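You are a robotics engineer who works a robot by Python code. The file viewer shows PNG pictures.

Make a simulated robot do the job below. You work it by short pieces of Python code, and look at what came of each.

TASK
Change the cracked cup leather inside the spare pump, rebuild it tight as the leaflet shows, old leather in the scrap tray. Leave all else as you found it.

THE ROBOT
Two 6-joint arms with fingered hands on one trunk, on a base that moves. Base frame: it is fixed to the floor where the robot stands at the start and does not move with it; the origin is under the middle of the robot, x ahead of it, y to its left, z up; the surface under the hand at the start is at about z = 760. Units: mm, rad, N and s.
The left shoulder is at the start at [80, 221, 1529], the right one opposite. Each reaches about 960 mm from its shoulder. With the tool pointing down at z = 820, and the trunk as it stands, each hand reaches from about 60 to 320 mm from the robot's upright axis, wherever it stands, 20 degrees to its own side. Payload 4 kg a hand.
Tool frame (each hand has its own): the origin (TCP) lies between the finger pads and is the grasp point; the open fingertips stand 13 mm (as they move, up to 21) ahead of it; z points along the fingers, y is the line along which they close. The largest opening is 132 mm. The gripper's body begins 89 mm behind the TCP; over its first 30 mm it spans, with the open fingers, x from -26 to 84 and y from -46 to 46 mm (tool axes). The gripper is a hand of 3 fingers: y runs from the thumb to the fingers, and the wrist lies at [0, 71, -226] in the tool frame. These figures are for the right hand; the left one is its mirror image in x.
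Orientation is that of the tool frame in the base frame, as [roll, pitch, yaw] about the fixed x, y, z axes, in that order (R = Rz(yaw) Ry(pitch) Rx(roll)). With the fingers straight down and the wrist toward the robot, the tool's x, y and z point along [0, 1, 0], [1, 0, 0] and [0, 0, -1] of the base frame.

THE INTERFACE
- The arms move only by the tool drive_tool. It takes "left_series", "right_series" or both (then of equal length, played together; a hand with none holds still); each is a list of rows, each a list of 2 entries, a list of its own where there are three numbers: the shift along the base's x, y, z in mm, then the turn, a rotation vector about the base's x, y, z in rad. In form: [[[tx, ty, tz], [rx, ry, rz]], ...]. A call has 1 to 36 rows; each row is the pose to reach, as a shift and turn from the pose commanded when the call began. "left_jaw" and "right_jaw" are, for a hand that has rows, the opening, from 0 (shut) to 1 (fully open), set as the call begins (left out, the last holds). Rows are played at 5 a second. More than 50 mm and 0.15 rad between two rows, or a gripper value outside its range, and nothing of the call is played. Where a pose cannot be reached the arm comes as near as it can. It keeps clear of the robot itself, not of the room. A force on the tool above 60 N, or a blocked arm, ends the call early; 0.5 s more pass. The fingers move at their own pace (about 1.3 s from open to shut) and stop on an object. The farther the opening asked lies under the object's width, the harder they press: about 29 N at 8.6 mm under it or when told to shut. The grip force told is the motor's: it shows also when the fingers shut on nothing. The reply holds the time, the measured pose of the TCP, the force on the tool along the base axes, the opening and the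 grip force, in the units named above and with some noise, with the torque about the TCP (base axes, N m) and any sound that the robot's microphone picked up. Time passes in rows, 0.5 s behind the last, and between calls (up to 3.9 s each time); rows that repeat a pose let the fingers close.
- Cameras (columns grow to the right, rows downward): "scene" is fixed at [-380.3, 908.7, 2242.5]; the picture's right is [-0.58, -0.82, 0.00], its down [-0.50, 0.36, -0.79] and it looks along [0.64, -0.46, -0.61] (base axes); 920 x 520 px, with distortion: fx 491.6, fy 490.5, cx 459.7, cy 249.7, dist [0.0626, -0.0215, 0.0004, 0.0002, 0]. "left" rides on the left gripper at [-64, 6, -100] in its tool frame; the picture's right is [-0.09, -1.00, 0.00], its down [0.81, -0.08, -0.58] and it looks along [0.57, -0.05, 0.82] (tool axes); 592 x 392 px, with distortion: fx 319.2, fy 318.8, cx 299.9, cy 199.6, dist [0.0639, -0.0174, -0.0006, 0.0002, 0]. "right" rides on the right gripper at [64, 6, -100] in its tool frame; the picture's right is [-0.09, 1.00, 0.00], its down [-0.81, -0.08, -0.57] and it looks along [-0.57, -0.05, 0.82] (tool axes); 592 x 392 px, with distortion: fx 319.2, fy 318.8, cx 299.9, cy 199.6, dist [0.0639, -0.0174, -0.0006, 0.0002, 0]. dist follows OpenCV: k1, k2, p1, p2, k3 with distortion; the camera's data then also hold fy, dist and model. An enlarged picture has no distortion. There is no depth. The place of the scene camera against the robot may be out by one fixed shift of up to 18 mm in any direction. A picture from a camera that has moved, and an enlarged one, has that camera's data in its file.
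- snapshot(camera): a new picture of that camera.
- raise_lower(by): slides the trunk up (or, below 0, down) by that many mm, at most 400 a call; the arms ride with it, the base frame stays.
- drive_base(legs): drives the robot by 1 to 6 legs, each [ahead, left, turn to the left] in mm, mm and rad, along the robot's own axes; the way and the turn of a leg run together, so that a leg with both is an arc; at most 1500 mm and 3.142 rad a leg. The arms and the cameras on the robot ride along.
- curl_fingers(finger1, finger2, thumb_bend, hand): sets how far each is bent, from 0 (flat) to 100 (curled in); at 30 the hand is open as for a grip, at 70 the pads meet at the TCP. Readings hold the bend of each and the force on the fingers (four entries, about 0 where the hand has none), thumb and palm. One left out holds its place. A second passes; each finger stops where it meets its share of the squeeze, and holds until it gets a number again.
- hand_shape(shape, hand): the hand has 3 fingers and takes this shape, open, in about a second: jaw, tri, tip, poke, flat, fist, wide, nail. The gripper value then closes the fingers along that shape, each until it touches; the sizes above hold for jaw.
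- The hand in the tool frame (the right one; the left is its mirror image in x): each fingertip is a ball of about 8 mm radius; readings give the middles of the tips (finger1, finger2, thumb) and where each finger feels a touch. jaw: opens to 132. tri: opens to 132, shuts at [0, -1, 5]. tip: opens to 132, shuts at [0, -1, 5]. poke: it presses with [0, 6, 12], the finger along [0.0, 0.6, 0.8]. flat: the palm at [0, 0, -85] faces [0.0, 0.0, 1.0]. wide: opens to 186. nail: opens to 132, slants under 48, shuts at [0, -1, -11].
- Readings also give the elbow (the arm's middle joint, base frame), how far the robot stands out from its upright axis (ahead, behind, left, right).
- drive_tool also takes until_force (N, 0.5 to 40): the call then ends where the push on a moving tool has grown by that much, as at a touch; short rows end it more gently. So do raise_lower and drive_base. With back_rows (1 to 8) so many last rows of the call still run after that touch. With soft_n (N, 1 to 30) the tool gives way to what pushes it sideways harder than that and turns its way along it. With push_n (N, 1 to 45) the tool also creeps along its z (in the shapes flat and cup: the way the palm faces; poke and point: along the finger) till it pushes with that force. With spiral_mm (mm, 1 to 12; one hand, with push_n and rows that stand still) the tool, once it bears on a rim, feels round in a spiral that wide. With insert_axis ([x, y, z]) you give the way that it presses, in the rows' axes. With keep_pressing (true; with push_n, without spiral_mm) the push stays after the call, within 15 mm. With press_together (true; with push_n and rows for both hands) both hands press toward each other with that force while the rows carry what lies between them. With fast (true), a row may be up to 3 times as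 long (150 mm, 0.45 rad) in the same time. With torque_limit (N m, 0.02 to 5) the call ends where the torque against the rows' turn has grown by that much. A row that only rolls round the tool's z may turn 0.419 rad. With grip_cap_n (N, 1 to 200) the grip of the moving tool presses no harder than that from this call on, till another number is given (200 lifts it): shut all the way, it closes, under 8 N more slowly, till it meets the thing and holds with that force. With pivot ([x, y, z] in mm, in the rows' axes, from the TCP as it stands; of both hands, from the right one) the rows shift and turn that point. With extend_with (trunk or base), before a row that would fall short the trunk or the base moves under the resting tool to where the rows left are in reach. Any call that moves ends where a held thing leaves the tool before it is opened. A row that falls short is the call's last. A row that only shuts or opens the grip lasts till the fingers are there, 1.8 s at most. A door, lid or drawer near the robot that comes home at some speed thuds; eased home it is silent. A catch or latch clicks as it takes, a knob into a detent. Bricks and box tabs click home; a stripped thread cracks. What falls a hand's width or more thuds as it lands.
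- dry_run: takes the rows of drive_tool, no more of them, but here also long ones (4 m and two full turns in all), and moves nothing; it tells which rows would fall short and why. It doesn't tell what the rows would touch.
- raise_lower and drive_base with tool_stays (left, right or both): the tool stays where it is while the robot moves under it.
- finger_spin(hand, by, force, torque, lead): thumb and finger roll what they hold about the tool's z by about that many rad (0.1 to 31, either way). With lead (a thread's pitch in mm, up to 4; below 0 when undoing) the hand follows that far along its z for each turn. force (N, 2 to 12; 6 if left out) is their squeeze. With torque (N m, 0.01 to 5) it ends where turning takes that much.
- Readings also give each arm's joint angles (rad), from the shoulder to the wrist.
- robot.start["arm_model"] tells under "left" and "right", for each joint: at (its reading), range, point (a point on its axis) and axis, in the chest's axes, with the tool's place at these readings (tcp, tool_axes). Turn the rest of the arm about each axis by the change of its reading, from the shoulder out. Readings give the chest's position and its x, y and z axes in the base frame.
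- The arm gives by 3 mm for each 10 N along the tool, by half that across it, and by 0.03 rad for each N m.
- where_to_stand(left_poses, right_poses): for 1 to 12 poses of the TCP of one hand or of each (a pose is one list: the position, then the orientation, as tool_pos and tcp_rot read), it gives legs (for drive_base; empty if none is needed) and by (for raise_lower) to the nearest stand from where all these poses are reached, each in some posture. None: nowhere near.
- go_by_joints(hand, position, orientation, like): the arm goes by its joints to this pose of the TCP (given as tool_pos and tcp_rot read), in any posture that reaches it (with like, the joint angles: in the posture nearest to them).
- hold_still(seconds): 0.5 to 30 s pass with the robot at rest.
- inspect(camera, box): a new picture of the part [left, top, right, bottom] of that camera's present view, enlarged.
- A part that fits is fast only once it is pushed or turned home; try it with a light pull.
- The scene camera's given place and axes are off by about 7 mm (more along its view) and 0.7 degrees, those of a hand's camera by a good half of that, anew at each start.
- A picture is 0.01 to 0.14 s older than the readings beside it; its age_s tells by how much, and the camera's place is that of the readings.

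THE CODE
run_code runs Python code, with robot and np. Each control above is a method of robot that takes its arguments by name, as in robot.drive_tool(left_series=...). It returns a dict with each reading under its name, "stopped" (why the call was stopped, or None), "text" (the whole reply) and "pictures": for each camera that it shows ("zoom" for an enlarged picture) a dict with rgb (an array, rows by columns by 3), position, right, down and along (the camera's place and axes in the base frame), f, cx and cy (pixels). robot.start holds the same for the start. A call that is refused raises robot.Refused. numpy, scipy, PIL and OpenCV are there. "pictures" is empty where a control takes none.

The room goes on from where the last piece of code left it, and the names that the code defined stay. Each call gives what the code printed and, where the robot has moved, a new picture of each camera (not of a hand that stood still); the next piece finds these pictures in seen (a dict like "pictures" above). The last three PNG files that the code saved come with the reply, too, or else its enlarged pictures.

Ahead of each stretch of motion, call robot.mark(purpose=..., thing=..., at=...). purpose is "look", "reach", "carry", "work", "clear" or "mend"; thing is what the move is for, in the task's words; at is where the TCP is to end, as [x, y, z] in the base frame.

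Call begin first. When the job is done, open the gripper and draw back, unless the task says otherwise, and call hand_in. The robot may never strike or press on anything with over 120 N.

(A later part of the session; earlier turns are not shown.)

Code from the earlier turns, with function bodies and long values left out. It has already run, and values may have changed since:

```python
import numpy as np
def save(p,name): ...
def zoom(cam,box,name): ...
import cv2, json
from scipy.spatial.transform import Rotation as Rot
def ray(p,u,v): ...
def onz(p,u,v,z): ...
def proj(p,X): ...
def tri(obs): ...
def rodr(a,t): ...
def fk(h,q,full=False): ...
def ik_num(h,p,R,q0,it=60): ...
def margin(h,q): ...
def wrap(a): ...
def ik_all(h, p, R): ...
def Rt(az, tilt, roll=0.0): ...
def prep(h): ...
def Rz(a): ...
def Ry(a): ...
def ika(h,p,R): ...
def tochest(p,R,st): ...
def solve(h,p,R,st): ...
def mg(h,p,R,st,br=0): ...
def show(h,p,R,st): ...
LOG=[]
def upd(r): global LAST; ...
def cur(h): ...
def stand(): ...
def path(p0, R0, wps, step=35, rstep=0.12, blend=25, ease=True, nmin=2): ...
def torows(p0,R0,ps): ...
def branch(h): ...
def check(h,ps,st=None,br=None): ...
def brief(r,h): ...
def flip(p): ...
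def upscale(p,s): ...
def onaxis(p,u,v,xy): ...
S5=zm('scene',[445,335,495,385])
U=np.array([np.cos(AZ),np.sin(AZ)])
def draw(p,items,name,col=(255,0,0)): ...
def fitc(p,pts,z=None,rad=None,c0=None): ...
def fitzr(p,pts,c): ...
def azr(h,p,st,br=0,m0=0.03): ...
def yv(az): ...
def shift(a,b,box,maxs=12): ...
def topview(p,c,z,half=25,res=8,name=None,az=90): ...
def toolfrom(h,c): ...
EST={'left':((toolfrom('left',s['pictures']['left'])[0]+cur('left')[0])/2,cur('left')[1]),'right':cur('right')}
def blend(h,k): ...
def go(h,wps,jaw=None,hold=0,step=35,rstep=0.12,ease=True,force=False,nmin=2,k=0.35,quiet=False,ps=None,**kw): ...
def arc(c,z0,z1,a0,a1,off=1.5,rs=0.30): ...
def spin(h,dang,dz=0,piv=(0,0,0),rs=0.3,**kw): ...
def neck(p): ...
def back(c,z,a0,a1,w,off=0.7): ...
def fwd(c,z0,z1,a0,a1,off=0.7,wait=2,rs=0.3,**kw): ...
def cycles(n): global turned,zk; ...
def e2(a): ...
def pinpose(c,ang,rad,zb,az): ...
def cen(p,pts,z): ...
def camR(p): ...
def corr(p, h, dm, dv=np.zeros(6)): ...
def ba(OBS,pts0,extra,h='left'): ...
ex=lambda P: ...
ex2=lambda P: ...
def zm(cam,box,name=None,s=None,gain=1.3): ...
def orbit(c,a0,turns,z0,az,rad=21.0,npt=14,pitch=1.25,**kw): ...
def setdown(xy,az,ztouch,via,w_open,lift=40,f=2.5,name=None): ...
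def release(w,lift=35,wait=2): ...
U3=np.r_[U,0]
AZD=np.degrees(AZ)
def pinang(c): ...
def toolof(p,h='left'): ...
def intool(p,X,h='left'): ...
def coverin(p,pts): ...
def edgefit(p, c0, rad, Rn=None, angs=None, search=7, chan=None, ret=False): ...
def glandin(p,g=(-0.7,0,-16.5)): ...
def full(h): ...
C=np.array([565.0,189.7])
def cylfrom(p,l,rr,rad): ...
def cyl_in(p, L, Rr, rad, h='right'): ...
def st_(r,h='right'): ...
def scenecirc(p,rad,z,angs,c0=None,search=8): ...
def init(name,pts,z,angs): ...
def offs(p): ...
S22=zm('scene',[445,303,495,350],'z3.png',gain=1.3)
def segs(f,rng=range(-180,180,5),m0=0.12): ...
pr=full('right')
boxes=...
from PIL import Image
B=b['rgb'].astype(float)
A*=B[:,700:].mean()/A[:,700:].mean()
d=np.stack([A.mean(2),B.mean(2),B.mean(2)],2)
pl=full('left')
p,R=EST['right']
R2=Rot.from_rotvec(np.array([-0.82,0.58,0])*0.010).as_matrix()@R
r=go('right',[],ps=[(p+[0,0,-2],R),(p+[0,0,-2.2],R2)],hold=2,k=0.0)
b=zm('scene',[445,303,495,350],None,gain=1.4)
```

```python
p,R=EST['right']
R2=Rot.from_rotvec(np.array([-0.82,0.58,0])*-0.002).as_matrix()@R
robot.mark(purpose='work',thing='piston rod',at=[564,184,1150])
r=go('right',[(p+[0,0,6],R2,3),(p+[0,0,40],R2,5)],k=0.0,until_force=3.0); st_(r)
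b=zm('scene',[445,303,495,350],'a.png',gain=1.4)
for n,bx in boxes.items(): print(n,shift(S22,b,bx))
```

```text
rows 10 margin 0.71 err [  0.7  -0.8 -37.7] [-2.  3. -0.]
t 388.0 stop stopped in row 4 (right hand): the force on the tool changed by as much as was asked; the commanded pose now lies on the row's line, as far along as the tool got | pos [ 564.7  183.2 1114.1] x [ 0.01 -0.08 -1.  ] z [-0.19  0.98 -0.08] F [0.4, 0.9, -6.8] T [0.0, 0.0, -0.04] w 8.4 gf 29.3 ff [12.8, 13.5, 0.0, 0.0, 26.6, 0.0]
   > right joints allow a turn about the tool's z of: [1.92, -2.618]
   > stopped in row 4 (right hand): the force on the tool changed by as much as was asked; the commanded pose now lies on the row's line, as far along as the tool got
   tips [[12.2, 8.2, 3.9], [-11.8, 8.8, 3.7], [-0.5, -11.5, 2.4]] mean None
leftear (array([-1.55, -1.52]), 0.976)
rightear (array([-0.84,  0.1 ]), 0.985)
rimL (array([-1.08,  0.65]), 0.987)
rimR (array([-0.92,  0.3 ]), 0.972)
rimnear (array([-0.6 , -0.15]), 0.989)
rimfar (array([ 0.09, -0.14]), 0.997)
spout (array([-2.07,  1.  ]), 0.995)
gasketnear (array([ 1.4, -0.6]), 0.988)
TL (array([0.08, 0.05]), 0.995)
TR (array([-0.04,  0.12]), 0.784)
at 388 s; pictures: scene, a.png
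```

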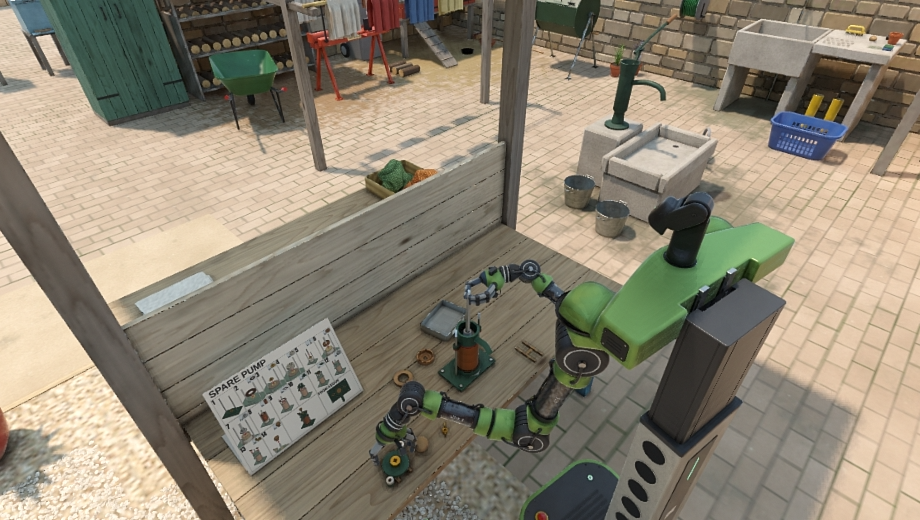

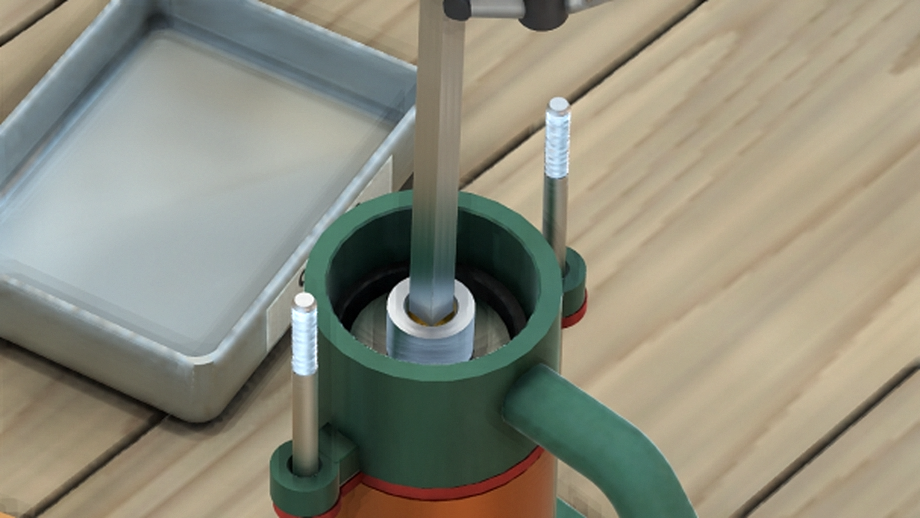

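```python
for n in ['S3','S4','S5']:
    p=globals()[n]; print(n,p['rgb'].shape,p['f'],p['cx'],p['cy'])
b5=zm('scene',[445,335,495,385],None,gain=1.2); print(b5['f'],b5['cx'],b5['cy'])
offs(b5)
A=S5['rgb'].astype(float);B=b5['rgb'].astype(float)
A*=B[:,750:].mean()/A[:,750:].mean()
x0,x1,y0,y1=280,640,0,440
im=np.concatenate([A[y0:y1,x0:x1],B[y0:y1,x0:x1]],1)
Image.fromarray(np.clip(im*1.2,0,255).astype(np.uint8)).resize((1440,880),Image.LANCZOS).save('a.png')
d=np.stack([A.mean(2),B.mean(2),B.mean(2)],2)
Image.fromarray(np.clip(d[y0:y1,x0:x1]*1.6,0,255).astype(np.uint8)).resize((900,1100),Image.LANCZOS).save('b.png')
```

```text
S3 (518, 920, 3) 2638.5 404.8 -259.7
S4 (518, 920, 3) 5425.4 346.2 -534.0
S5 (518, 920, 3) 5128.0 352.9 -889.8
5128.0 352.9 -889.8
   barrel [-1.36  0.27] 0.49
   foot [-0.75  2.04] 0.55
   topg [-0.58 -0.31] 0.75
at 388 s; pictures: a.png, b.png
```

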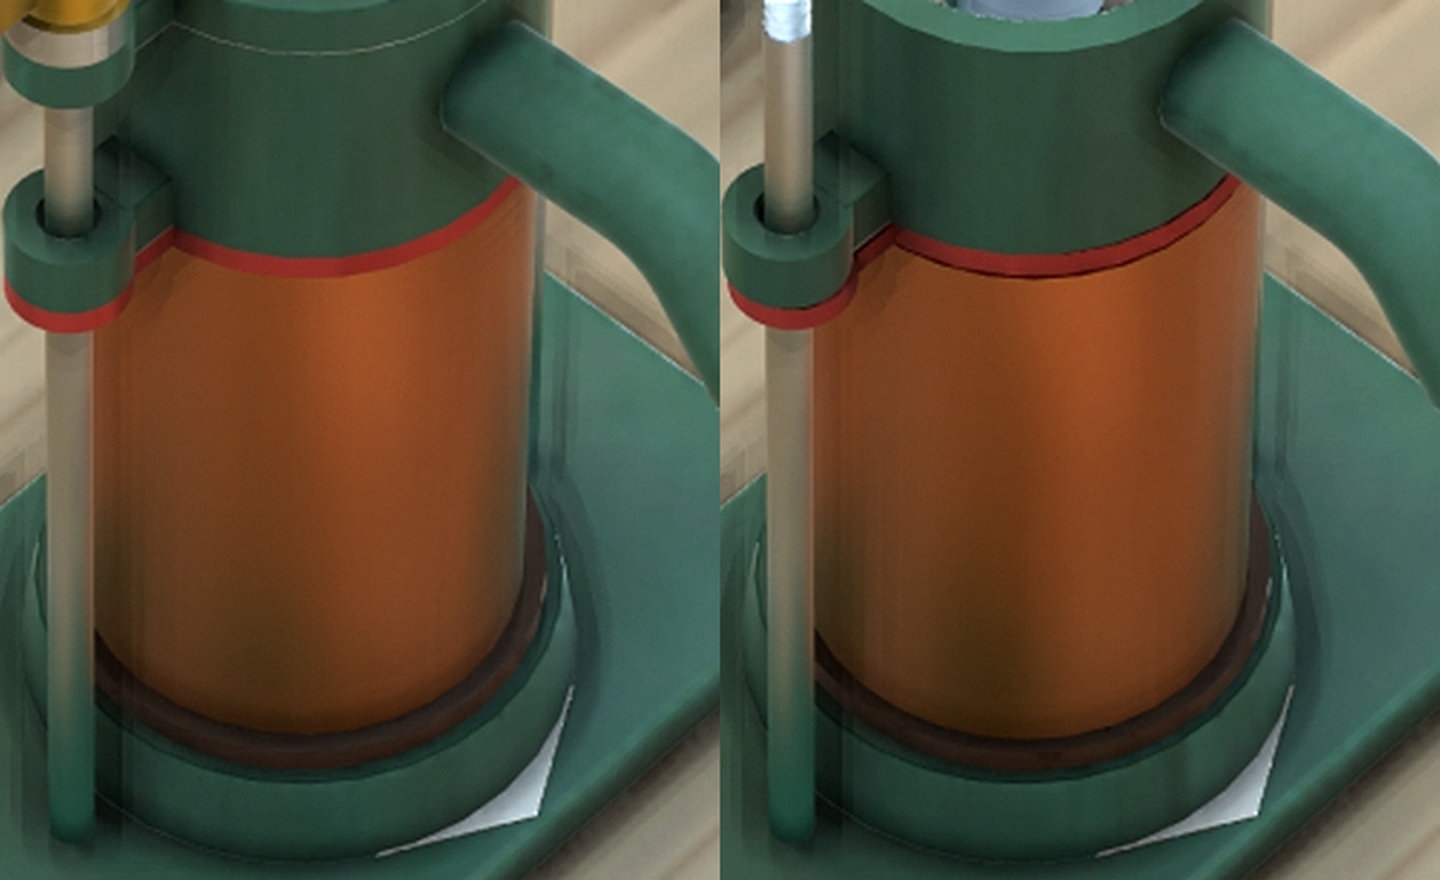

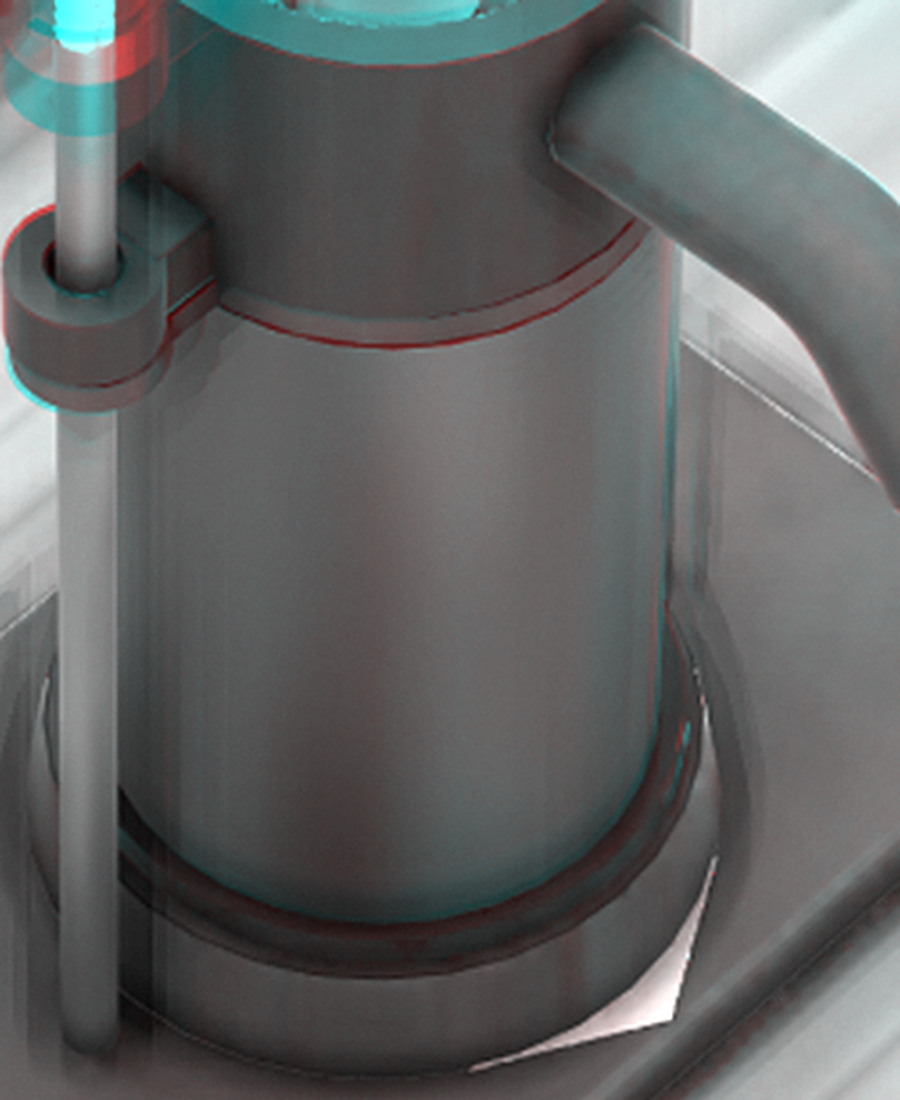

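```python
p,R=EST['right']
R2=Rot.from_rotvec([0.8/200,-3.5/200,0]).as_matrix()@R
robot.mark(purpose='work',thing='piston rod',at=[564,184,1150])
r=go('right',[],ps=[(p+[0,0,-2.5],R),(p+[0,0,-2.5],R2)],hold=1,k=0.0); st_(r)
b=zm('scene',[456,318,480,342],'b.png',gain=2.0)
p,R=EST['right']
r=go('right',[(p+[0,0,8],R,3),(p+[0,0,30],R,5)],k=0.0,until_force=3.2); st_(r)
b=zm('scene',[445,303,495,350],'a.png',gain=1.4)
for n,bx in boxes.items(): print(n,shift(S22,b,bx))
```

```text
rows 3 margin 0.78 err [ 1.4  1.1 -1.2] [-1.  3.  2.]
t 389.0 stop None | pos [ 566.1  184.3 1110.4] x [ 0.02 -0.07 -1.  ] z [-0.19  0.98 -0.08] F [-0.6, -0.4, -6.3] T [0.0, 0.01, -0.02] w 8.4 gf 28.7 ff [13.8, 13.0, 0.0, 0.0, 26.7, 0.0]
   > right joints allow a turn about the tool's z of: [2.094, -2.618]
   tips [[11.8, 9.8, 3.5], [-11.8, 8.8, 3.7], [-0.5, -11.5, 2.4]] mean None
rows 9 margin 0.74 err [  0.4   0.3 -28.5] [-1.  3.  0.]
t 390.4 stop stopped in row 4 (right hand): the force on the tool changed by as much as was asked; the commanded pose now lies on the row's line, as far along as the tool got | pos [ 565.1  183.5 1113.1] x [ 0.02 -0.07 -1.  ] z [-0.19  0.98 -0.08] F [0.5, 0.3, -7.2] T [0.04, 0.02, 0.0] w 8.4 gf 28.3 ff [13.4, 13.2, 0.1, 0.0, 26.9, 0.0]
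   > right joints allow a turn about the tool's z of: [2.094, -2.618]
   > stopped in row 4 (right hand): the force on the tool changed by as much as was asked; the commanded pose now lies on the row's line, as far along as the tool got
   tips [[11.8, 8.6, 3.4], [-11.8, 8.8, 3.7], [-0.5, -11.5, 2.4]] mean None
leftear (array([-1.14, -1.58]), 0.984)
rightear (array([-0.59, -0.09]), 0.988)
rimL (array([-0.88,  0.76]), 0.991)
rimR (array([-0.68,  0.36]), 0.974)
rimnear (array([-0.58, -0.39]), 0.987)
rimfar (array([-1.02, -0.94]), 0.997)
spout (array([-2.27,  0.24]), 0.995)
gasketnear (array([-0.44, -0.41]), 0.988)
TL (array([0.07, 0.06]), 0.995)
TR (array([-0.04,  0.12]), 0.783)
at 390 s; pictures: scene, b.png, a.png
```

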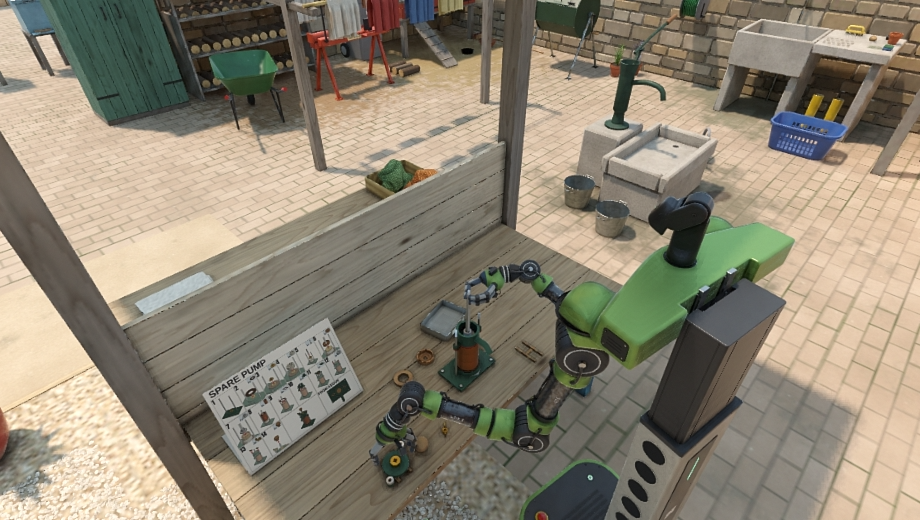

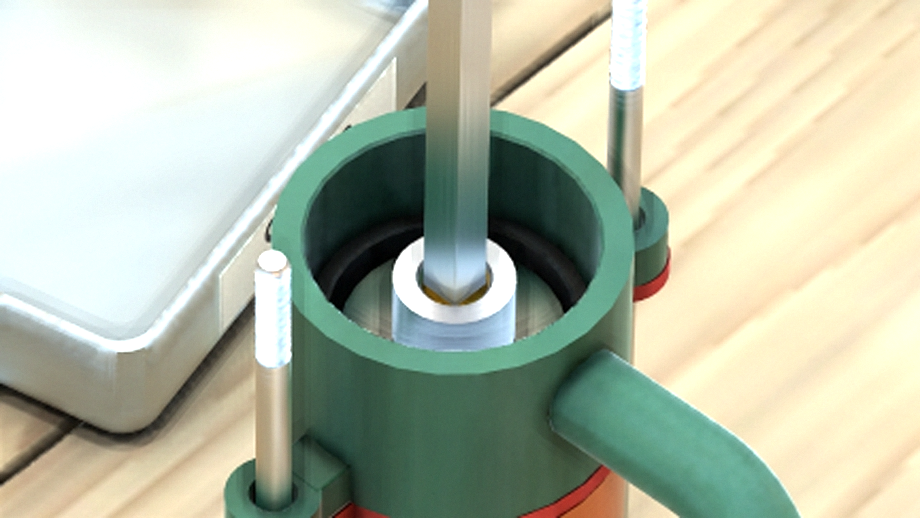

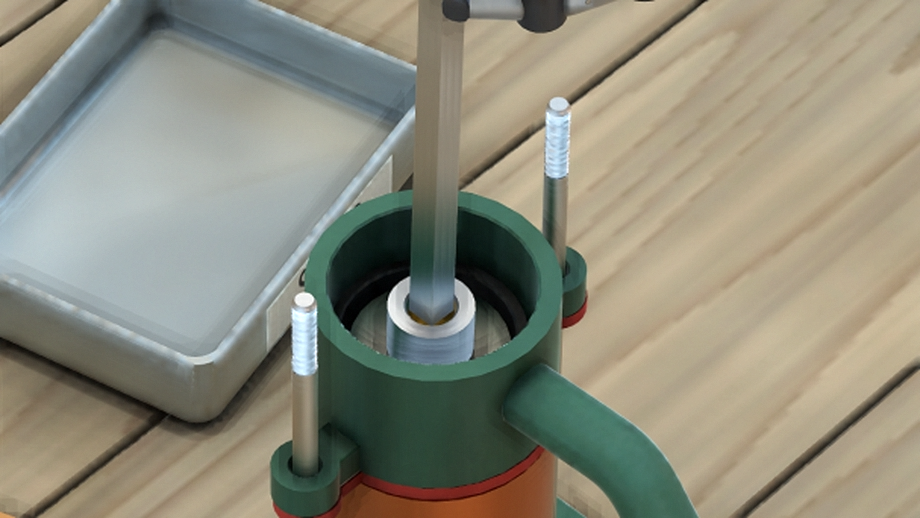

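```python
pr2=full('right')
print(shift(pr,pr2,(300,225,335,270)), shift(pr,pr2,(345,135,420,180)))
a=zm('scene',[200,315,365,480],'a.png',gain=1.0)
a=zm('scene',[280,325,345,380],'b.png',gain=1.0)
a=zm('scene',[225,375,330,445],'c.png',gain=1.0)
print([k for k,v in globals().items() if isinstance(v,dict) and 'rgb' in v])
```

```text
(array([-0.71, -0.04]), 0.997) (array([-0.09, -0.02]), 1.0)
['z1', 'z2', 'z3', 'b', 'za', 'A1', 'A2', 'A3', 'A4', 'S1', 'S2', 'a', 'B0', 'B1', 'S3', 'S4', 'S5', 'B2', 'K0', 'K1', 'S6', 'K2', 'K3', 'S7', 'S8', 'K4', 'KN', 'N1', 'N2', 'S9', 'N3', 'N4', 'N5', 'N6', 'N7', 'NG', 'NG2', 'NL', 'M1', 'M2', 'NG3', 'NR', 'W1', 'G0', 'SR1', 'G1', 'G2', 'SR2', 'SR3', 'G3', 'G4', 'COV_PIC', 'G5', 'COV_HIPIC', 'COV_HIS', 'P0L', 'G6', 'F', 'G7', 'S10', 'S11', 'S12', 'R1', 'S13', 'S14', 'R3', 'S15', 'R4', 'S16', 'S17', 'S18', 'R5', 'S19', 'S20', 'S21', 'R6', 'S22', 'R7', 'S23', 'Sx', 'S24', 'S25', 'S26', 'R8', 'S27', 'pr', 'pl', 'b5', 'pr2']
at 390 s; pictures: a.png, b.png, c.png
```

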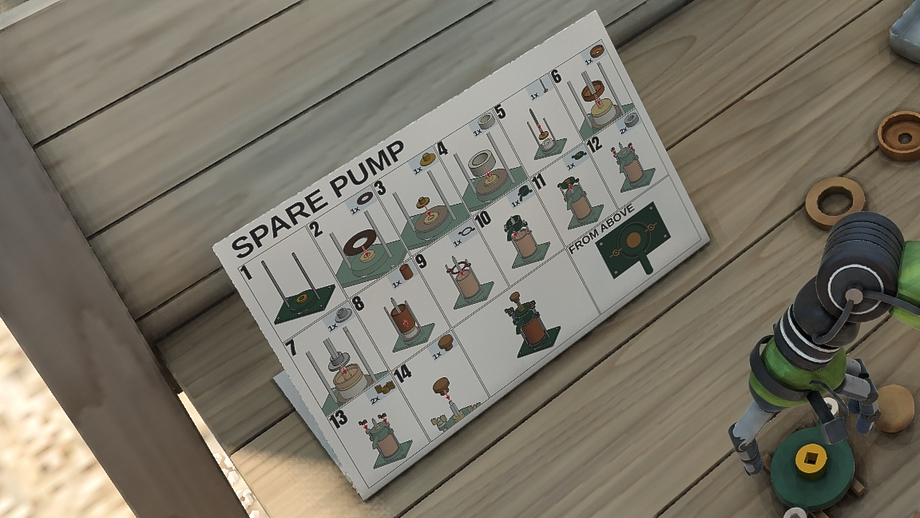

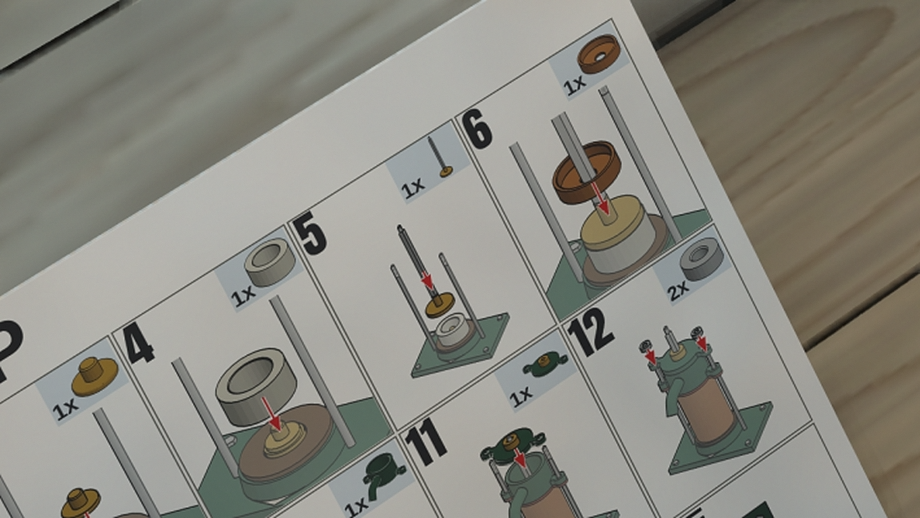

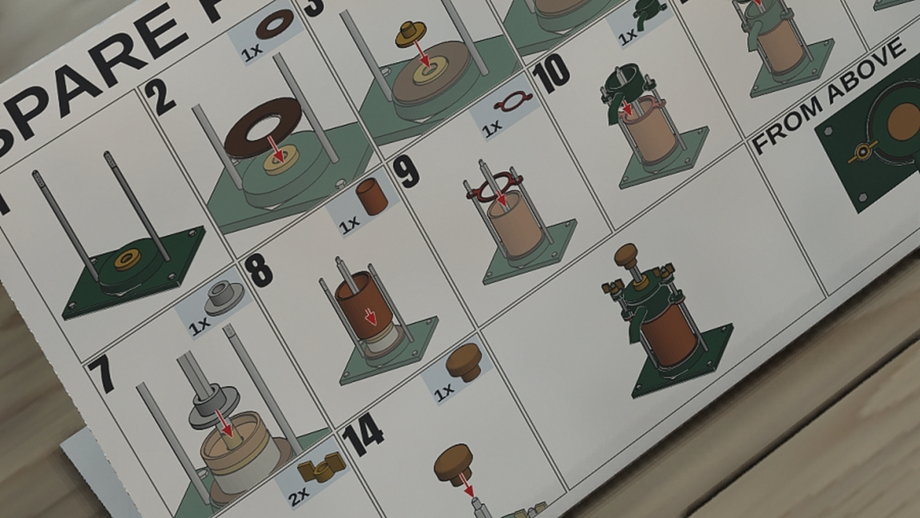

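```python
for l in LOG:
    if l['t']>300:
        h='right' if l['t']>335 else 'left'
        for h in ['left','right']:
            if h+'_tool_pos' in l and (l.get(h+'_gripper_force',0)>3):
                print(l['t'],h[0],(l['stopped'] or '')[:12],l[h+'_tool_pos'],'F',l[h+'_contact_force'],'m',l.get(h+'_mean force'),'w',l[h+'_grip_width'],'ff',[l[h+'_finger forces'][i] for i in (0,1,4)],'tips',l[h+'_fingertips'],'touch',l.get(h+'_touch'))
```

```text
301.6 l  [564.5, 189.6, 969.1] F [-0.4, 6.9, 24.5] m [-0.42, 6.55, 24.45] w 77.1 ff [24.2, 2.2, 5.8] tips [[-12.4, 55.6, 3.1], [12.3, 45.5, 4.9], [0.2, -45.4, 3.7]] touch [[-9.9, 57.8, 11.6], [11.0, 39.2, 4.3], [-0.3, -40.2, 2.9]]
308.0 l  [565.8, 188.4, 973.6] F [2.5, -1.7, 1.3] m [1.5, -1.16, 1.6] w 70.9 ff [2.9, 2.8, 5.8] tips [[-12.1, 43.7, 4.8], [11.4, 41.8, 5.1], [0.2, -44.8, 4.1]] touch [[-10.9, 38.8, 4.9], [9.9, 37.9, 4.4], [-0.3, -40.4, 4.3]]
310.2 l  [564.3, 188.6, 976.8] F [2.1, -1.4, -4.8] m [2.46, -1.58, -5.87] w 69.8 ff [4.8, 4.1, 9.3] tips [[-12.0, 42.7, 5.8], [11.4, 41.8, 5.1], [-0.6, -44.5, 4.2]] touch [[-11.5, 38.8, 5.1], [9.9, 37.7, 5.7], [-0.2, -41.4, 3.7]]
312.6 l  [566.3, 188.0, 991.6] F [-0.2, -0.2, -4.2] m [-0.06, 0.36, -5.31] w 68.8 ff [7.8, 6.9, 14.6] tips [[-12.0, 42.7, 5.8], [12.3, 40.3, 5.3], [-0.6, -44.5, 4.2]] touch [[-11.3, 39.3, 4.6], [9.6, 38.1, 5.2], [-0.4, -41.6, 3.7]]
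314.6 l  [566.8, 188.4, 992.1] F [0.5, -0.6, -5.4] m [-0.16, 0.02, -5.19] w 68.8 ff [7.7, 6.8, 14.6] tips [[-12.0, 42.7, 5.8], [12.3, 40.3, 5.3], [-0.6, -44.5, 4.2]] touch [[-11.0, 39.1, 5.5], [9.5, 38.4, 6.0], [-0.2, -40.5, 3.8]]
318.9 l  [567.1, 188.6, 1077.4] F [0.3, 0.2, -5.4] m None w 68.8 ff [7.8, 6.7, 14.5] tips [[-12.0, 42.7, 5.8], [12.3, 40.3, 5.3], [-0.6, -44.5, 4.2]] touch [[-10.6, 38.7, 4.9], [10.1, 38.0, 5.0], [0.7, -41.8, 4.4]]
323.5 l  [391.0, 591.1, 1039.7] F [0.7, 0.1, -4.6] m None w 69.2 ff [8.0, 6.5, 14.4] tips [[-12.0, 42.7, 5.8], [11.7, 41.2, 5.5], [-0.6, -44.5, 4.2]] touch [[-11.2, 38.7, 5.4], [10.2, 37.5, 5.5], [-0.5, -41.0, 4.3]]
326.7 l  [390.7, 590.0, 823.2] F [-0.1, 0.4, -5.8] m None w 69.2 ff [8.1, 6.5, 14.4] tips [[-12.0, 42.7, 5.8], [11.7, 41.2, 5.5], [-0.6, -44.5, 4.2]] touch [[-11.5, 39.0, 4.9], [10.7, 38.0, 6.2], [0.1, -41.2, 3.9]]
328.0 l  [391.3, 590.6, 792.5] F [-0.9, 0.4, -6.0] m None w 68.9 ff [7.9, 7.3, 15.0] tips [[-12.0, 42.7, 5.8], [11.7, 41.2, 5.5], [-0.6, -44.5, 4.2]] touch [[-10.9, 38.8, 4.9], [10.3, 37.1, 5.9], [0.1, -40.9, 4.2]]
331.3 l stopped in r [390.9, 591.9, 777.9] F [0.0, -0.1, -5.1] m None w 68.8 ff [8.0, 7.4, 15.2] tips [[-12.0, 42.7, 5.8], [11.7, 41.2, 5.5], [-0.6, -44.5, 4.2]] touch [[-10.3, 39.0, 4.7], [10.0, 37.2, 5.6], [0.3, -41.0, 3.9]]
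344.0 r  [564.8, 183.2, 854.2] F [0.9, -3.0, -0.4] m [0.43, -1.88, 0.13] w 67.1 ff [4.3, 4.3, 8.5] tips [[12.2, 40.2, 5.1], [-12.6, 40.9, 4.5], [-1.2, -43.8, 4.0]] touch [[11.5, 36.3, 6.7], [-12.3, 37.9, 6.0], [0.4, -40.9, 3.7]]
347.8 r  [566.7, 181.0, 853.8] F [4.4, -8.7, 0.2] m [1.74, -5.87, 0.49] w 64.4 ff [8.1, 9.8, 20.3] tips [[12.1, 41.8, 5.8], [-12.1, 40.6, 3.4], [0.1, -40.7, 2.7]] touch [[11.4, 37.7, 5.4], [-11.5, 38.7, 4.4], [-0.5, -38.4, 2.4]]
348.4 r  [566.8, 181.5, 853.8] F [4.1, -14.5, 0.5] m [3.8, -14.73, 0.37] w 63.9 ff [10.5, 11.2, 23.3] tips [[11.5, 39.4, 5.2], [-12.1, 40.6, 3.4], [0.1, -40.7, 2.7]] touch [[11.1, 37.9, 4.8], [-12.3, 38.8, 4.7], [-0.7, -37.6, 3.2]]
350.0 r  [567.1, 177.4, 854.1] F [2.9, -9.7, 1.8] m [2.95, -10.79, 1.05] w 63.2 ff [7.3, 8.1, 17.5] tips [[12.5, 39.2, 4.6], [-11.7, 39.8, 4.7], [0.1, -40.7, 2.7]] touch [[11.1, 37.6, 5.2], [-11.9, 38.4, 4.7], [0.8, -38.4, 4.2]]
356.2 r  [564.8, 194.1, 854.3] F [1.3, 1.6, 1.0] m [0.88, 2.08, 0.41] w 66.3 ff [3.4, 3.8, 8.3] tips [[12.9, 42.4, 4.9], [-12.2, 40.5, 4.6], [0.0, -42.6, 3.9]] touch [[12.3, 39.2, 3.9], [-11.1, 37.8, 4.5], [0.3, -37.9, 2.9]]
357.6 r  [564.9, 194.5, 854.3] F [1.8, 3.1, -0.2] m [1.6, 2.67, 0.32] w 64.7 ff [7.7, 8.5, 18.4] tips [[12.4, 41.0, 4.6], [-11.8, 40.0, 5.2], [0.0, -42.6, 3.9]] touch [[12.2, 39.1, 4.4], [-10.9, 38.7, 5.4], [-0.2, -39.3, 3.1]]
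360.0 r  [563.5, 195.0, 860.4] F [2.3, 5.1, -0.9] m [1.99, 5.96, -2.66] w 63.7 ff [11.5, 12.3, 26.4] tips [[11.5, 40.9, 5.6], [-11.8, 40.0, 5.2], [0.5, -40.7, 3.3]] touch [[12.3, 39.2, 5.0], [-10.7, 37.9, 4.4], [-0.1, -37.8, 2.0]]
361.4 r stopped in r [563.5, 195.1, 860.4] F [0.2, 4.5, -1.1] m None w 63.2 ff [11.7, 12.7, 25.9] tips [[11.5, 40.9, 5.6], [-11.8, 40.0, 5.2], [0.5, -40.7, 3.3]] touch [[11.7, 38.5, 5.3], [-10.6, 37.7, 3.9], [0.2, -38.1, 1.9]]
363.6 r  [563.1, 194.8, 867.7] F [1.1, 6.1, -5.9] m [1.44, 6.53, -6.66] w 63.6 ff [11.7, 12.8, 26.3] tips [[11.9, 39.7, 6.0], [-11.8, 40.0, 5.2], [-0.4, -40.8, 3.0]] touch [[11.9, 39.0, 4.5], [-10.9, 37.5, 3.6], [-0.7, -38.7, 2.3]]
365.1 r  [563.6, 195.5, 868.5] F [-3.6, 0.0, -7.3] m [-3.99, 0.12, -6.58] w 63.4 ff [13.8, 14.3, 24.3] tips [[12.4, 40.5, 6.6], [-11.7, 41.0, 5.0], [0.0, -39.7, 3.0]] touch [[12.4, 39.7, 5.5], [-11.4, 39.1, 5.2], [-0.1, -36.9, 1.8]]
366.0 r  [566.1, 195.8, 867.1] F [-7.2, -1.9, -5.2] m [-6.34, -1.42, -4.79] w 63.9 ff [15.0, 15.3, 23.1] tips [[12.6, 41.5, 5.2], [-12.5, 42.2, 4.8], [0.3, -39.4, 3.3]] touch [[11.7, 40.5, 5.1], [-10.5, 39.8, 5.4], [0.1, -36.2, 1.7]]
366.9 r  [565.9, 196.5, 869.2] F [-10.2, -3.6, -6.1] m [-9.73, -2.53, -5.76] w 63.8 ff [16.1, 16.2, 22.0] tips [[11.5, 42.5, 5.4], [-12.5, 42.2, 4.8], [-0.5, -37.7, 3.2]] touch [[12.4, 41.5, 5.0], [-11.6, 40.9, 4.4], [0.2, -34.6, 3.7]]
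367.7 r  [564.6, 194.9, 868.0] F [0.7, 0.0, -7.3] m None w 63.9 ff [13.1, 13.1, 26.2] tips [[10.7, 42.0, 5.4], [-12.5, 42.2, 4.8], [-0.5, -37.7, 3.2]] touch [[12.0, 41.1, 5.5], [-10.9, 39.7, 5.1], [0.2, -35.3, 2.5]]
377.2 r  [564.8, 185.9, 1017.4] F [0.1, -0.3, -0.4] m [0.51, 0.62, -0.09] w 8.7 ff [13.7, 13.7, 28.0] tips [[11.9, 9.3, 3.3], [-11.8, 8.8, 3.7], [-0.2, -11.1, 3.0]] touch [[11.0, 4.5, 4.1], [-11.8, 4.2, 4.3], [-0.3, -5.4, 3.5]]
379.3 r  [566.4, 185.3, 1030.6] F [-0.3, 0.2, -5.6] m [-0.05, 0.26, -5.95] w 8.6 ff [14.4, 13.1, 27.4] tips [[11.9, 9.3, 3.3], [-11.8, 8.8, 3.7], [-0.2, -11.1, 3.0]] touch [[12.4, 4.3, 3.7], [-11.9, 4.8, 4.4], [-0.4, -5.7, 2.8]]
383.7 r stopped in r [565.3, 186.0, 1113.5] F [-0.2, -1.0, -8.5] m None w 8.5 ff [13.1, 12.8, 26.2] tips [[11.9, 9.3, 3.3], [-11.8, 8.8, 3.7], [-0.5, -11.5, 2.4]] touch [[11.0, 3.8, 3.6], [-11.6, 3.8, 3.0], [-0.3, -5.5, 3.4]]
384.6 r  [565.5, 182.7, 1111.7] F [0.7, -0.8, -6.3] m [0.24, 0.1, -6.32] w 8.5 ff [13.6, 12.6, 26.1] tips [[11.9, 9.3, 3.3], [-11.8, 8.8, 3.7], [-0.5, -11.5, 2.4]] touch [[10.3, 4.3, 3.8], [-12.0, 3.9, 3.2], [0.1, -6.3, 3.0]]
385.9 r stopped in r [564.0, 184.0, 1114.0] F [0.3, 0.1, -7.8] m None w 8.4 ff [13.3, 13.2, 26.6] tips [[12.2, 8.2, 3.9], [-11.8, 8.8, 3.7], [-0.5, -11.5, 2.4]] touch [[11.2, 3.0, 4.4], [-12.0, 3.6, 4.3], [0.2, -6.2, 3.3]]
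386.8 r  [566.3, 183.9, 1112.2] F [0.0, 0.6, -6.6] m [-0.1, -0.46, -6.4] w 8.4 ff [13.3, 13.4, 26.7] tips [[12.2, 8.2, 3.9], [-11.8, 8.8, 3.7], [-0.5, -11.5, 2.4]] touch [[10.4, 3.3, 3.7], [-12.7, 4.6, 4.9], [-0.4, -5.9, 3.4]]
388.0 r stopped in r [564.7, 183.2, 1114.1] F [0.4, 0.9, -6.8] m None w 8.4 ff [12.8, 13.5, 26.6] tips [[12.2, 8.2, 3.9], [-11.8, 8.8, 3.7], [-0.5, -11.5, 2.4]] touch [[11.0, 1.8, 3.6], [-11.6, 4.0, 3.5], [0.3, -6.0, 3.2]]
389.0 r  [566.1, 184.3, 1110.4] F [-0.6, -0.4, -6.3] m None w 8.4 ff [13.8, 13.0, 26.7] tips [[11.8, 9.8, 3.5], [-11.8, 8.8, 3.7], [-0.5, -11.5, 2.4]] touch [[11.6, 4.1, 3.3], [-11.7, 3.5, 4.4], [0.2, -5.7, 2.9]]
390.4 r stopped in r [565.1, 183.5, 1113.1] F [0.5, 0.3, -7.2] m None w 8.4 ff [13.4, 13.2, 26.9] tips [[11.8, 8.6, 3.4], [-11.8, 8.8, 3.7], [-0.5, -11.5, 2.4]] touch [[11.4, 2.6, 4.0], [-11.4, 4.4, 3.8], [-0.3, -7.1, 3.8]]
at 390 s; pictures: none, as the robot has not moved
```

```python
ims=[]
for n in ['S15','S16','S17','S18','S19','S20','S21','Sx']:
    p=globals()[n]; print(n,p['rgb'].shape,p['f'],p['cx'],p['cy'])
    im=p['rgb'].copy(); cv2.putText(im,n,(10,30),0,1,(255,255,0),2); ims.append(cv2.resize(im,(920,518)))
Image.fromarray(np.concatenate([np.concatenate(ims[0:2],1),np.concatenate(ims[2:4],1)],0)).save('a.png')
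Image.fromarray(np.concatenate([np.concatenate(ims[4:6],1),np.concatenate(ims[6:8],1)],0)).save('b.png')
```

```text
S15 (518, 920, 3) 5463.9 367.8 -1058.9
S16 (518, 920, 3) 5463.9 367.8 -1058.9
S17 (518, 920, 3) 5463.9 367.8 -1058.9
S18 (518, 920, 3) 5463.9 367.8 -1058.9
S19 (518, 920, 3) 5463.9 367.8 -1058.9
S20 (518, 920, 3) 5463.9 367.8 -1058.9
S21 (518, 920, 3) 5128.0 352.9 -889.8
Sx (518, 920, 3) 2693.8 403.7 -276.0
at 390 s; pictures: a.png, b.png
```

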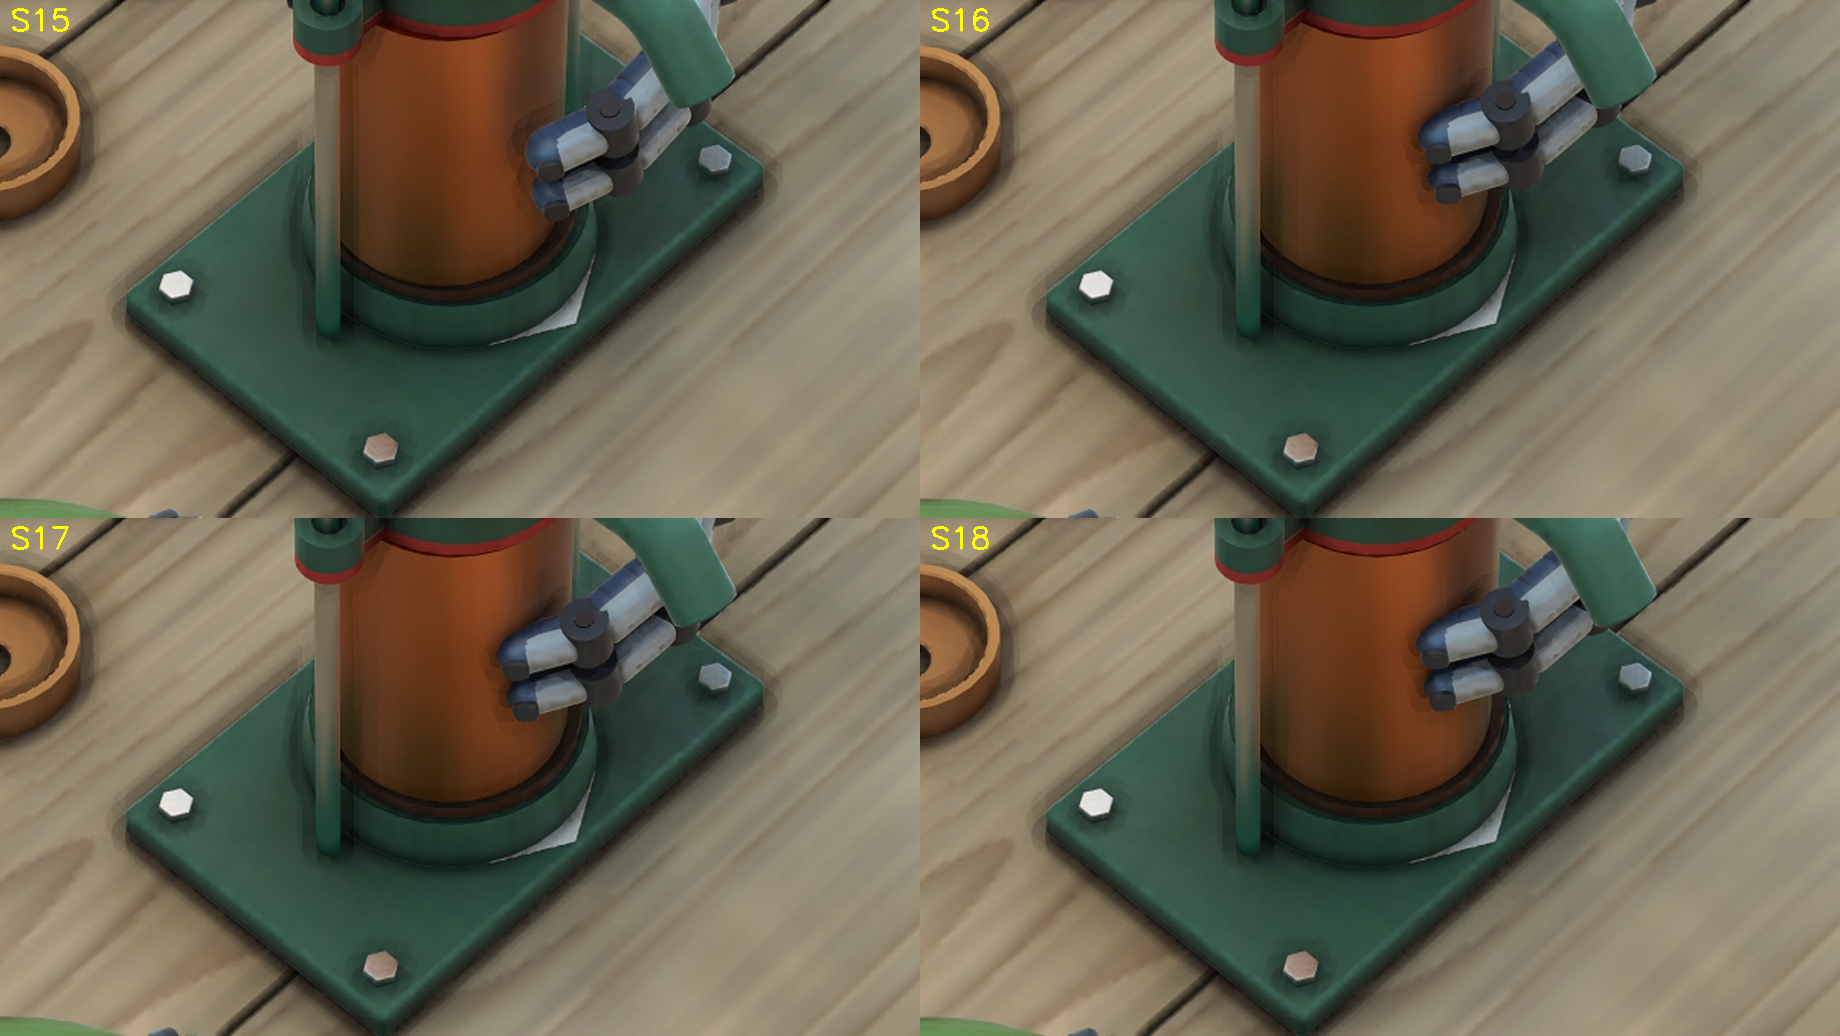

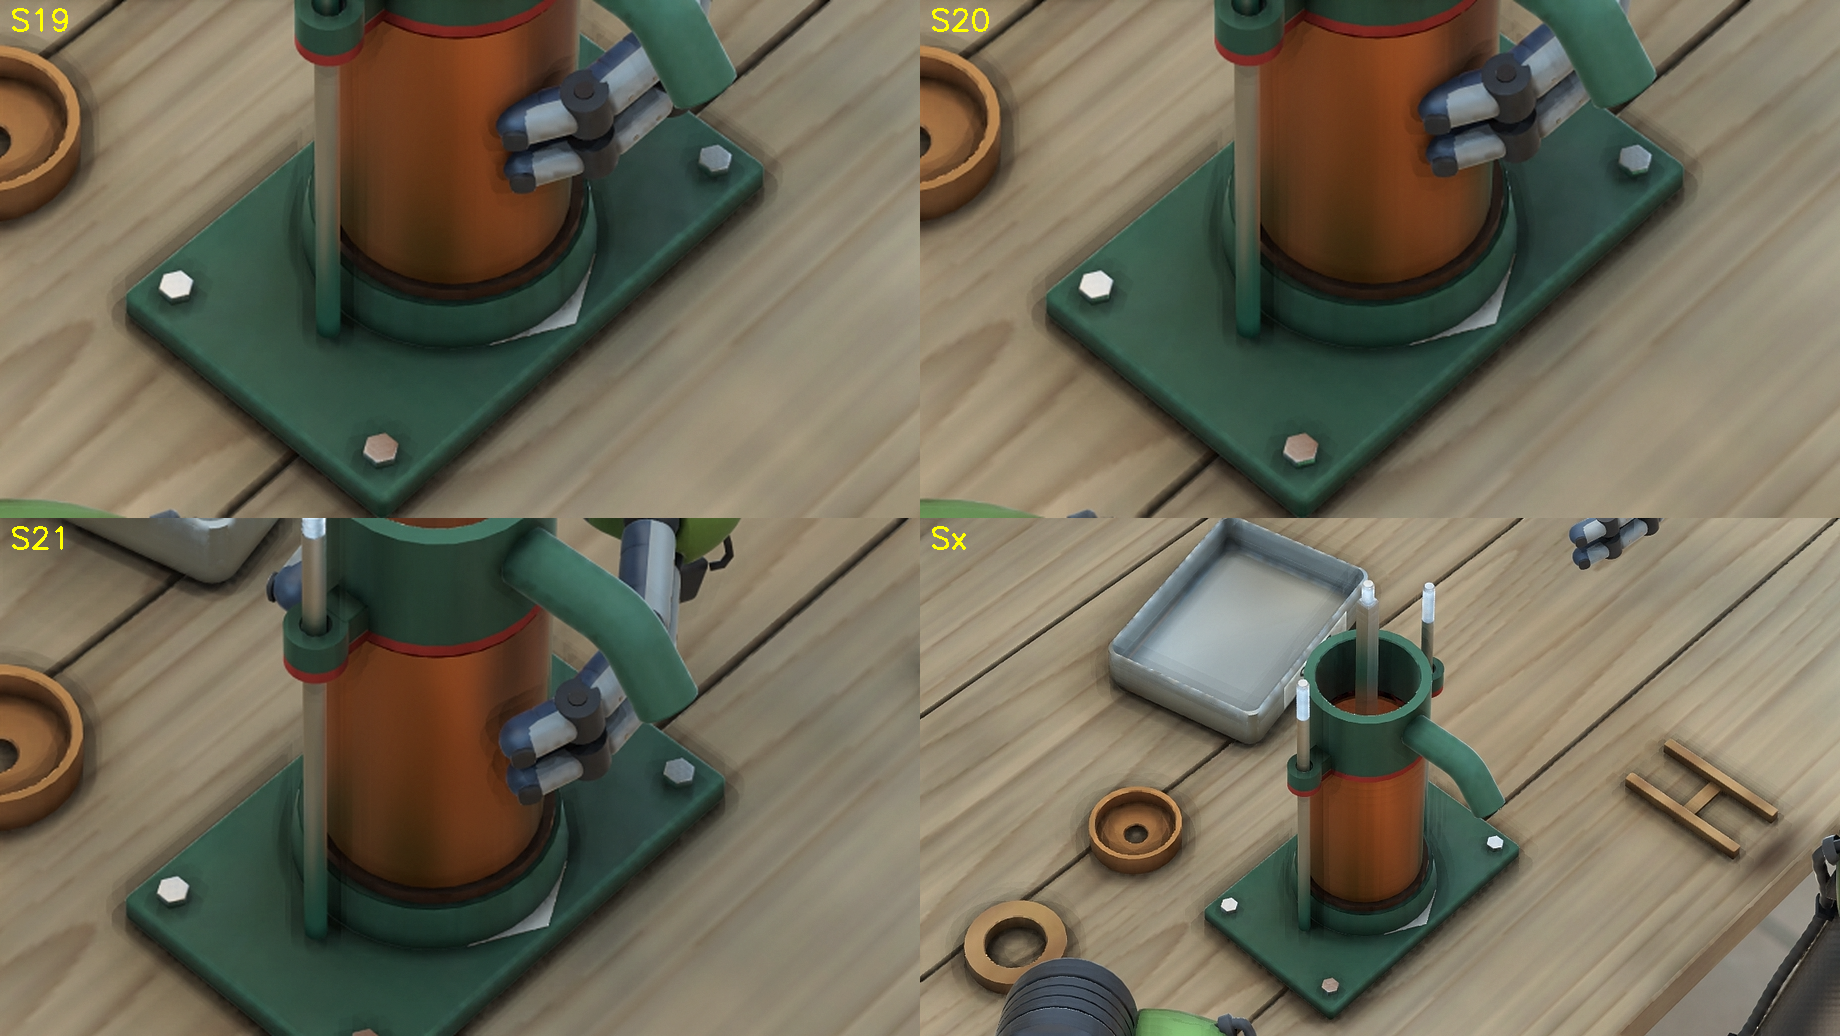

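```python
sp=zm('scene',[462,326,492,356],'a.png',gain=1.5)
print(stand())
```

```text
(3.4, 2.4, np.float64(0.0), 1366.8)
at 390 s; pictures: a.png
```

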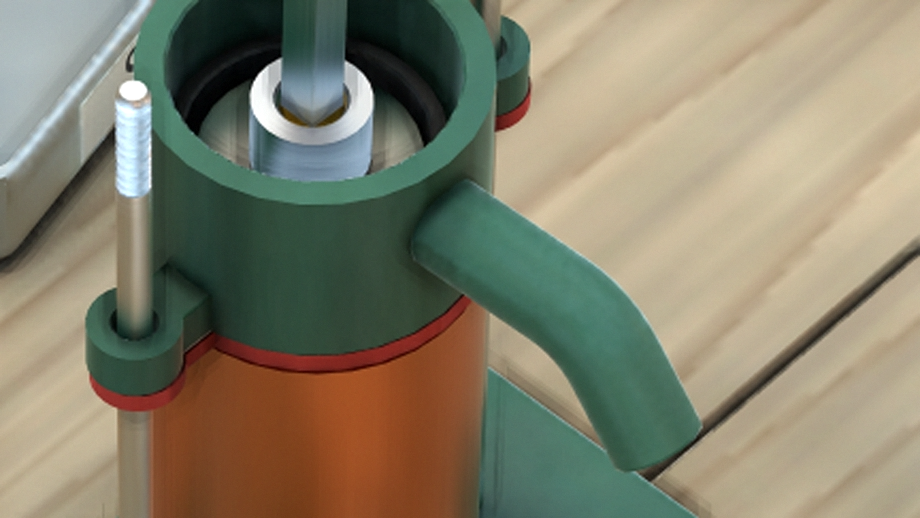

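```python
c0=onz(sp,316,58,967.5); print(c0)
c2,e=scenecirc(sp,41,967.5,list(range(95,200,4))+list(range(215,260,4)),c0[:2],8); print(c2,e)
D=np.array([np.cos(np.radians(AZD+90)),np.sin(np.radians(AZD+90)),0])
def onpl(p,u,v,c,n):
    o,d=ray(p,u,v); return o+d*((np.r_[c,0]-o)@n)/(d@n)
for uv in [(441,216),(480,245),(520,272),(560,302),(592,330),(615,365),(635,405),(657,448)]:
    X=onpl(sp,*uv,c2,U3); print(uv,round((X[:2]-c2)@D[:2],1),round(X[2],1))
print('px/mm',sp['f']/np.dot(np.r_[c2,950]-sp['position'],sp['along']))
draw(sp,[(np.r_[c2,967.5],41),(np.r_[c2,967.5],34),(np.r_[c2,916],41),(np.r_[c2,912],41),(np.r_[c2,941],32),(np.r_[c2+58*U,932],11),(np.r_[c2-58*U,932],11)],'a.png')
HR=np.array([495,-52.])
for st in [stand(),(3.4,2.4,0,1450),(3.4,2.4,0,1530),(3.4,2.4,0,1300)]:
  for tilt in (75,):
    for br in (0,1):
        print(st[3],'tilt',tilt,'br',br,'pump',segs(lambda a:min(mg('right',np.r_[C,935],Rt(a,tilt,0),st,br),mg('right',np.r_[C,1085],Rt(a,tilt,0),st,br))),'rest',segs(lambda a:mg('right',np.r_[HR,792],Rt(a,tilt,0),st,br)),
          '| left',segs(lambda a:min(mg('left',np.r_[C,935],Rt(a,tilt,0),st,br),mg('left',np.r_[C,1085],Rt(a,tilt,0),st,br))))
print(branch('right'),branch('left'))
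```

```text
[576.9  194.23 967.5 ]
[574.81 196.18] 0.34
(441, 216) 39.2 948.2
(480, 245) 51.0 947.7
(520, 272) 63.0 948.1
(560, 302) 75.0 947.6
(592, 330) 84.5 945.9
(615, 365) 91.6 939.9
(635, 405) 97.8 931.6
(657, 448) 104.7 922.8
px/mm 4.397032491254954
1366.8 tilt 75 br 0 pump [[-10, 80]] rest [[-80, 60]] | left [[-55, 30]]
1366.8 tilt 75 br 1 pump [[-45, -5], [20, 60]] rest [[-80, 0]] | left [[-125, -45], [-25, 25]]
1450 tilt 75 br 0 pump [[-25, -15], [5, 75]] rest [[-50, -15], [0, 60]] | left [[-35, 30]]
1450 tilt 75 br 1 pump [[-30, -5], [15, 20]] rest [[-50, 60]] | left [[-110, -45], [-25, -25]]
1530 tilt 75 br 0 pump [[-10, 0], [15, 55]] rest [] | left [[-50, -40], [-30, 35]]
1530 tilt 75 br 1 pump [[-10, 0], [15, 55]] rest [] | left [[-90, -40], [-30, -20]]
1300 tilt 75 br 0 pump [[-25, 80]] rest [[-95, -65], [-10, 60]] | left [[-75, -40], [0, 30]]
1300 tilt 75 br 1 pump [[-55, -10], [20, 80]] rest [[-95, 0]] | left [[-125, -50], [0, 30]]
1 0
at 390 s; pictures: a.png
```

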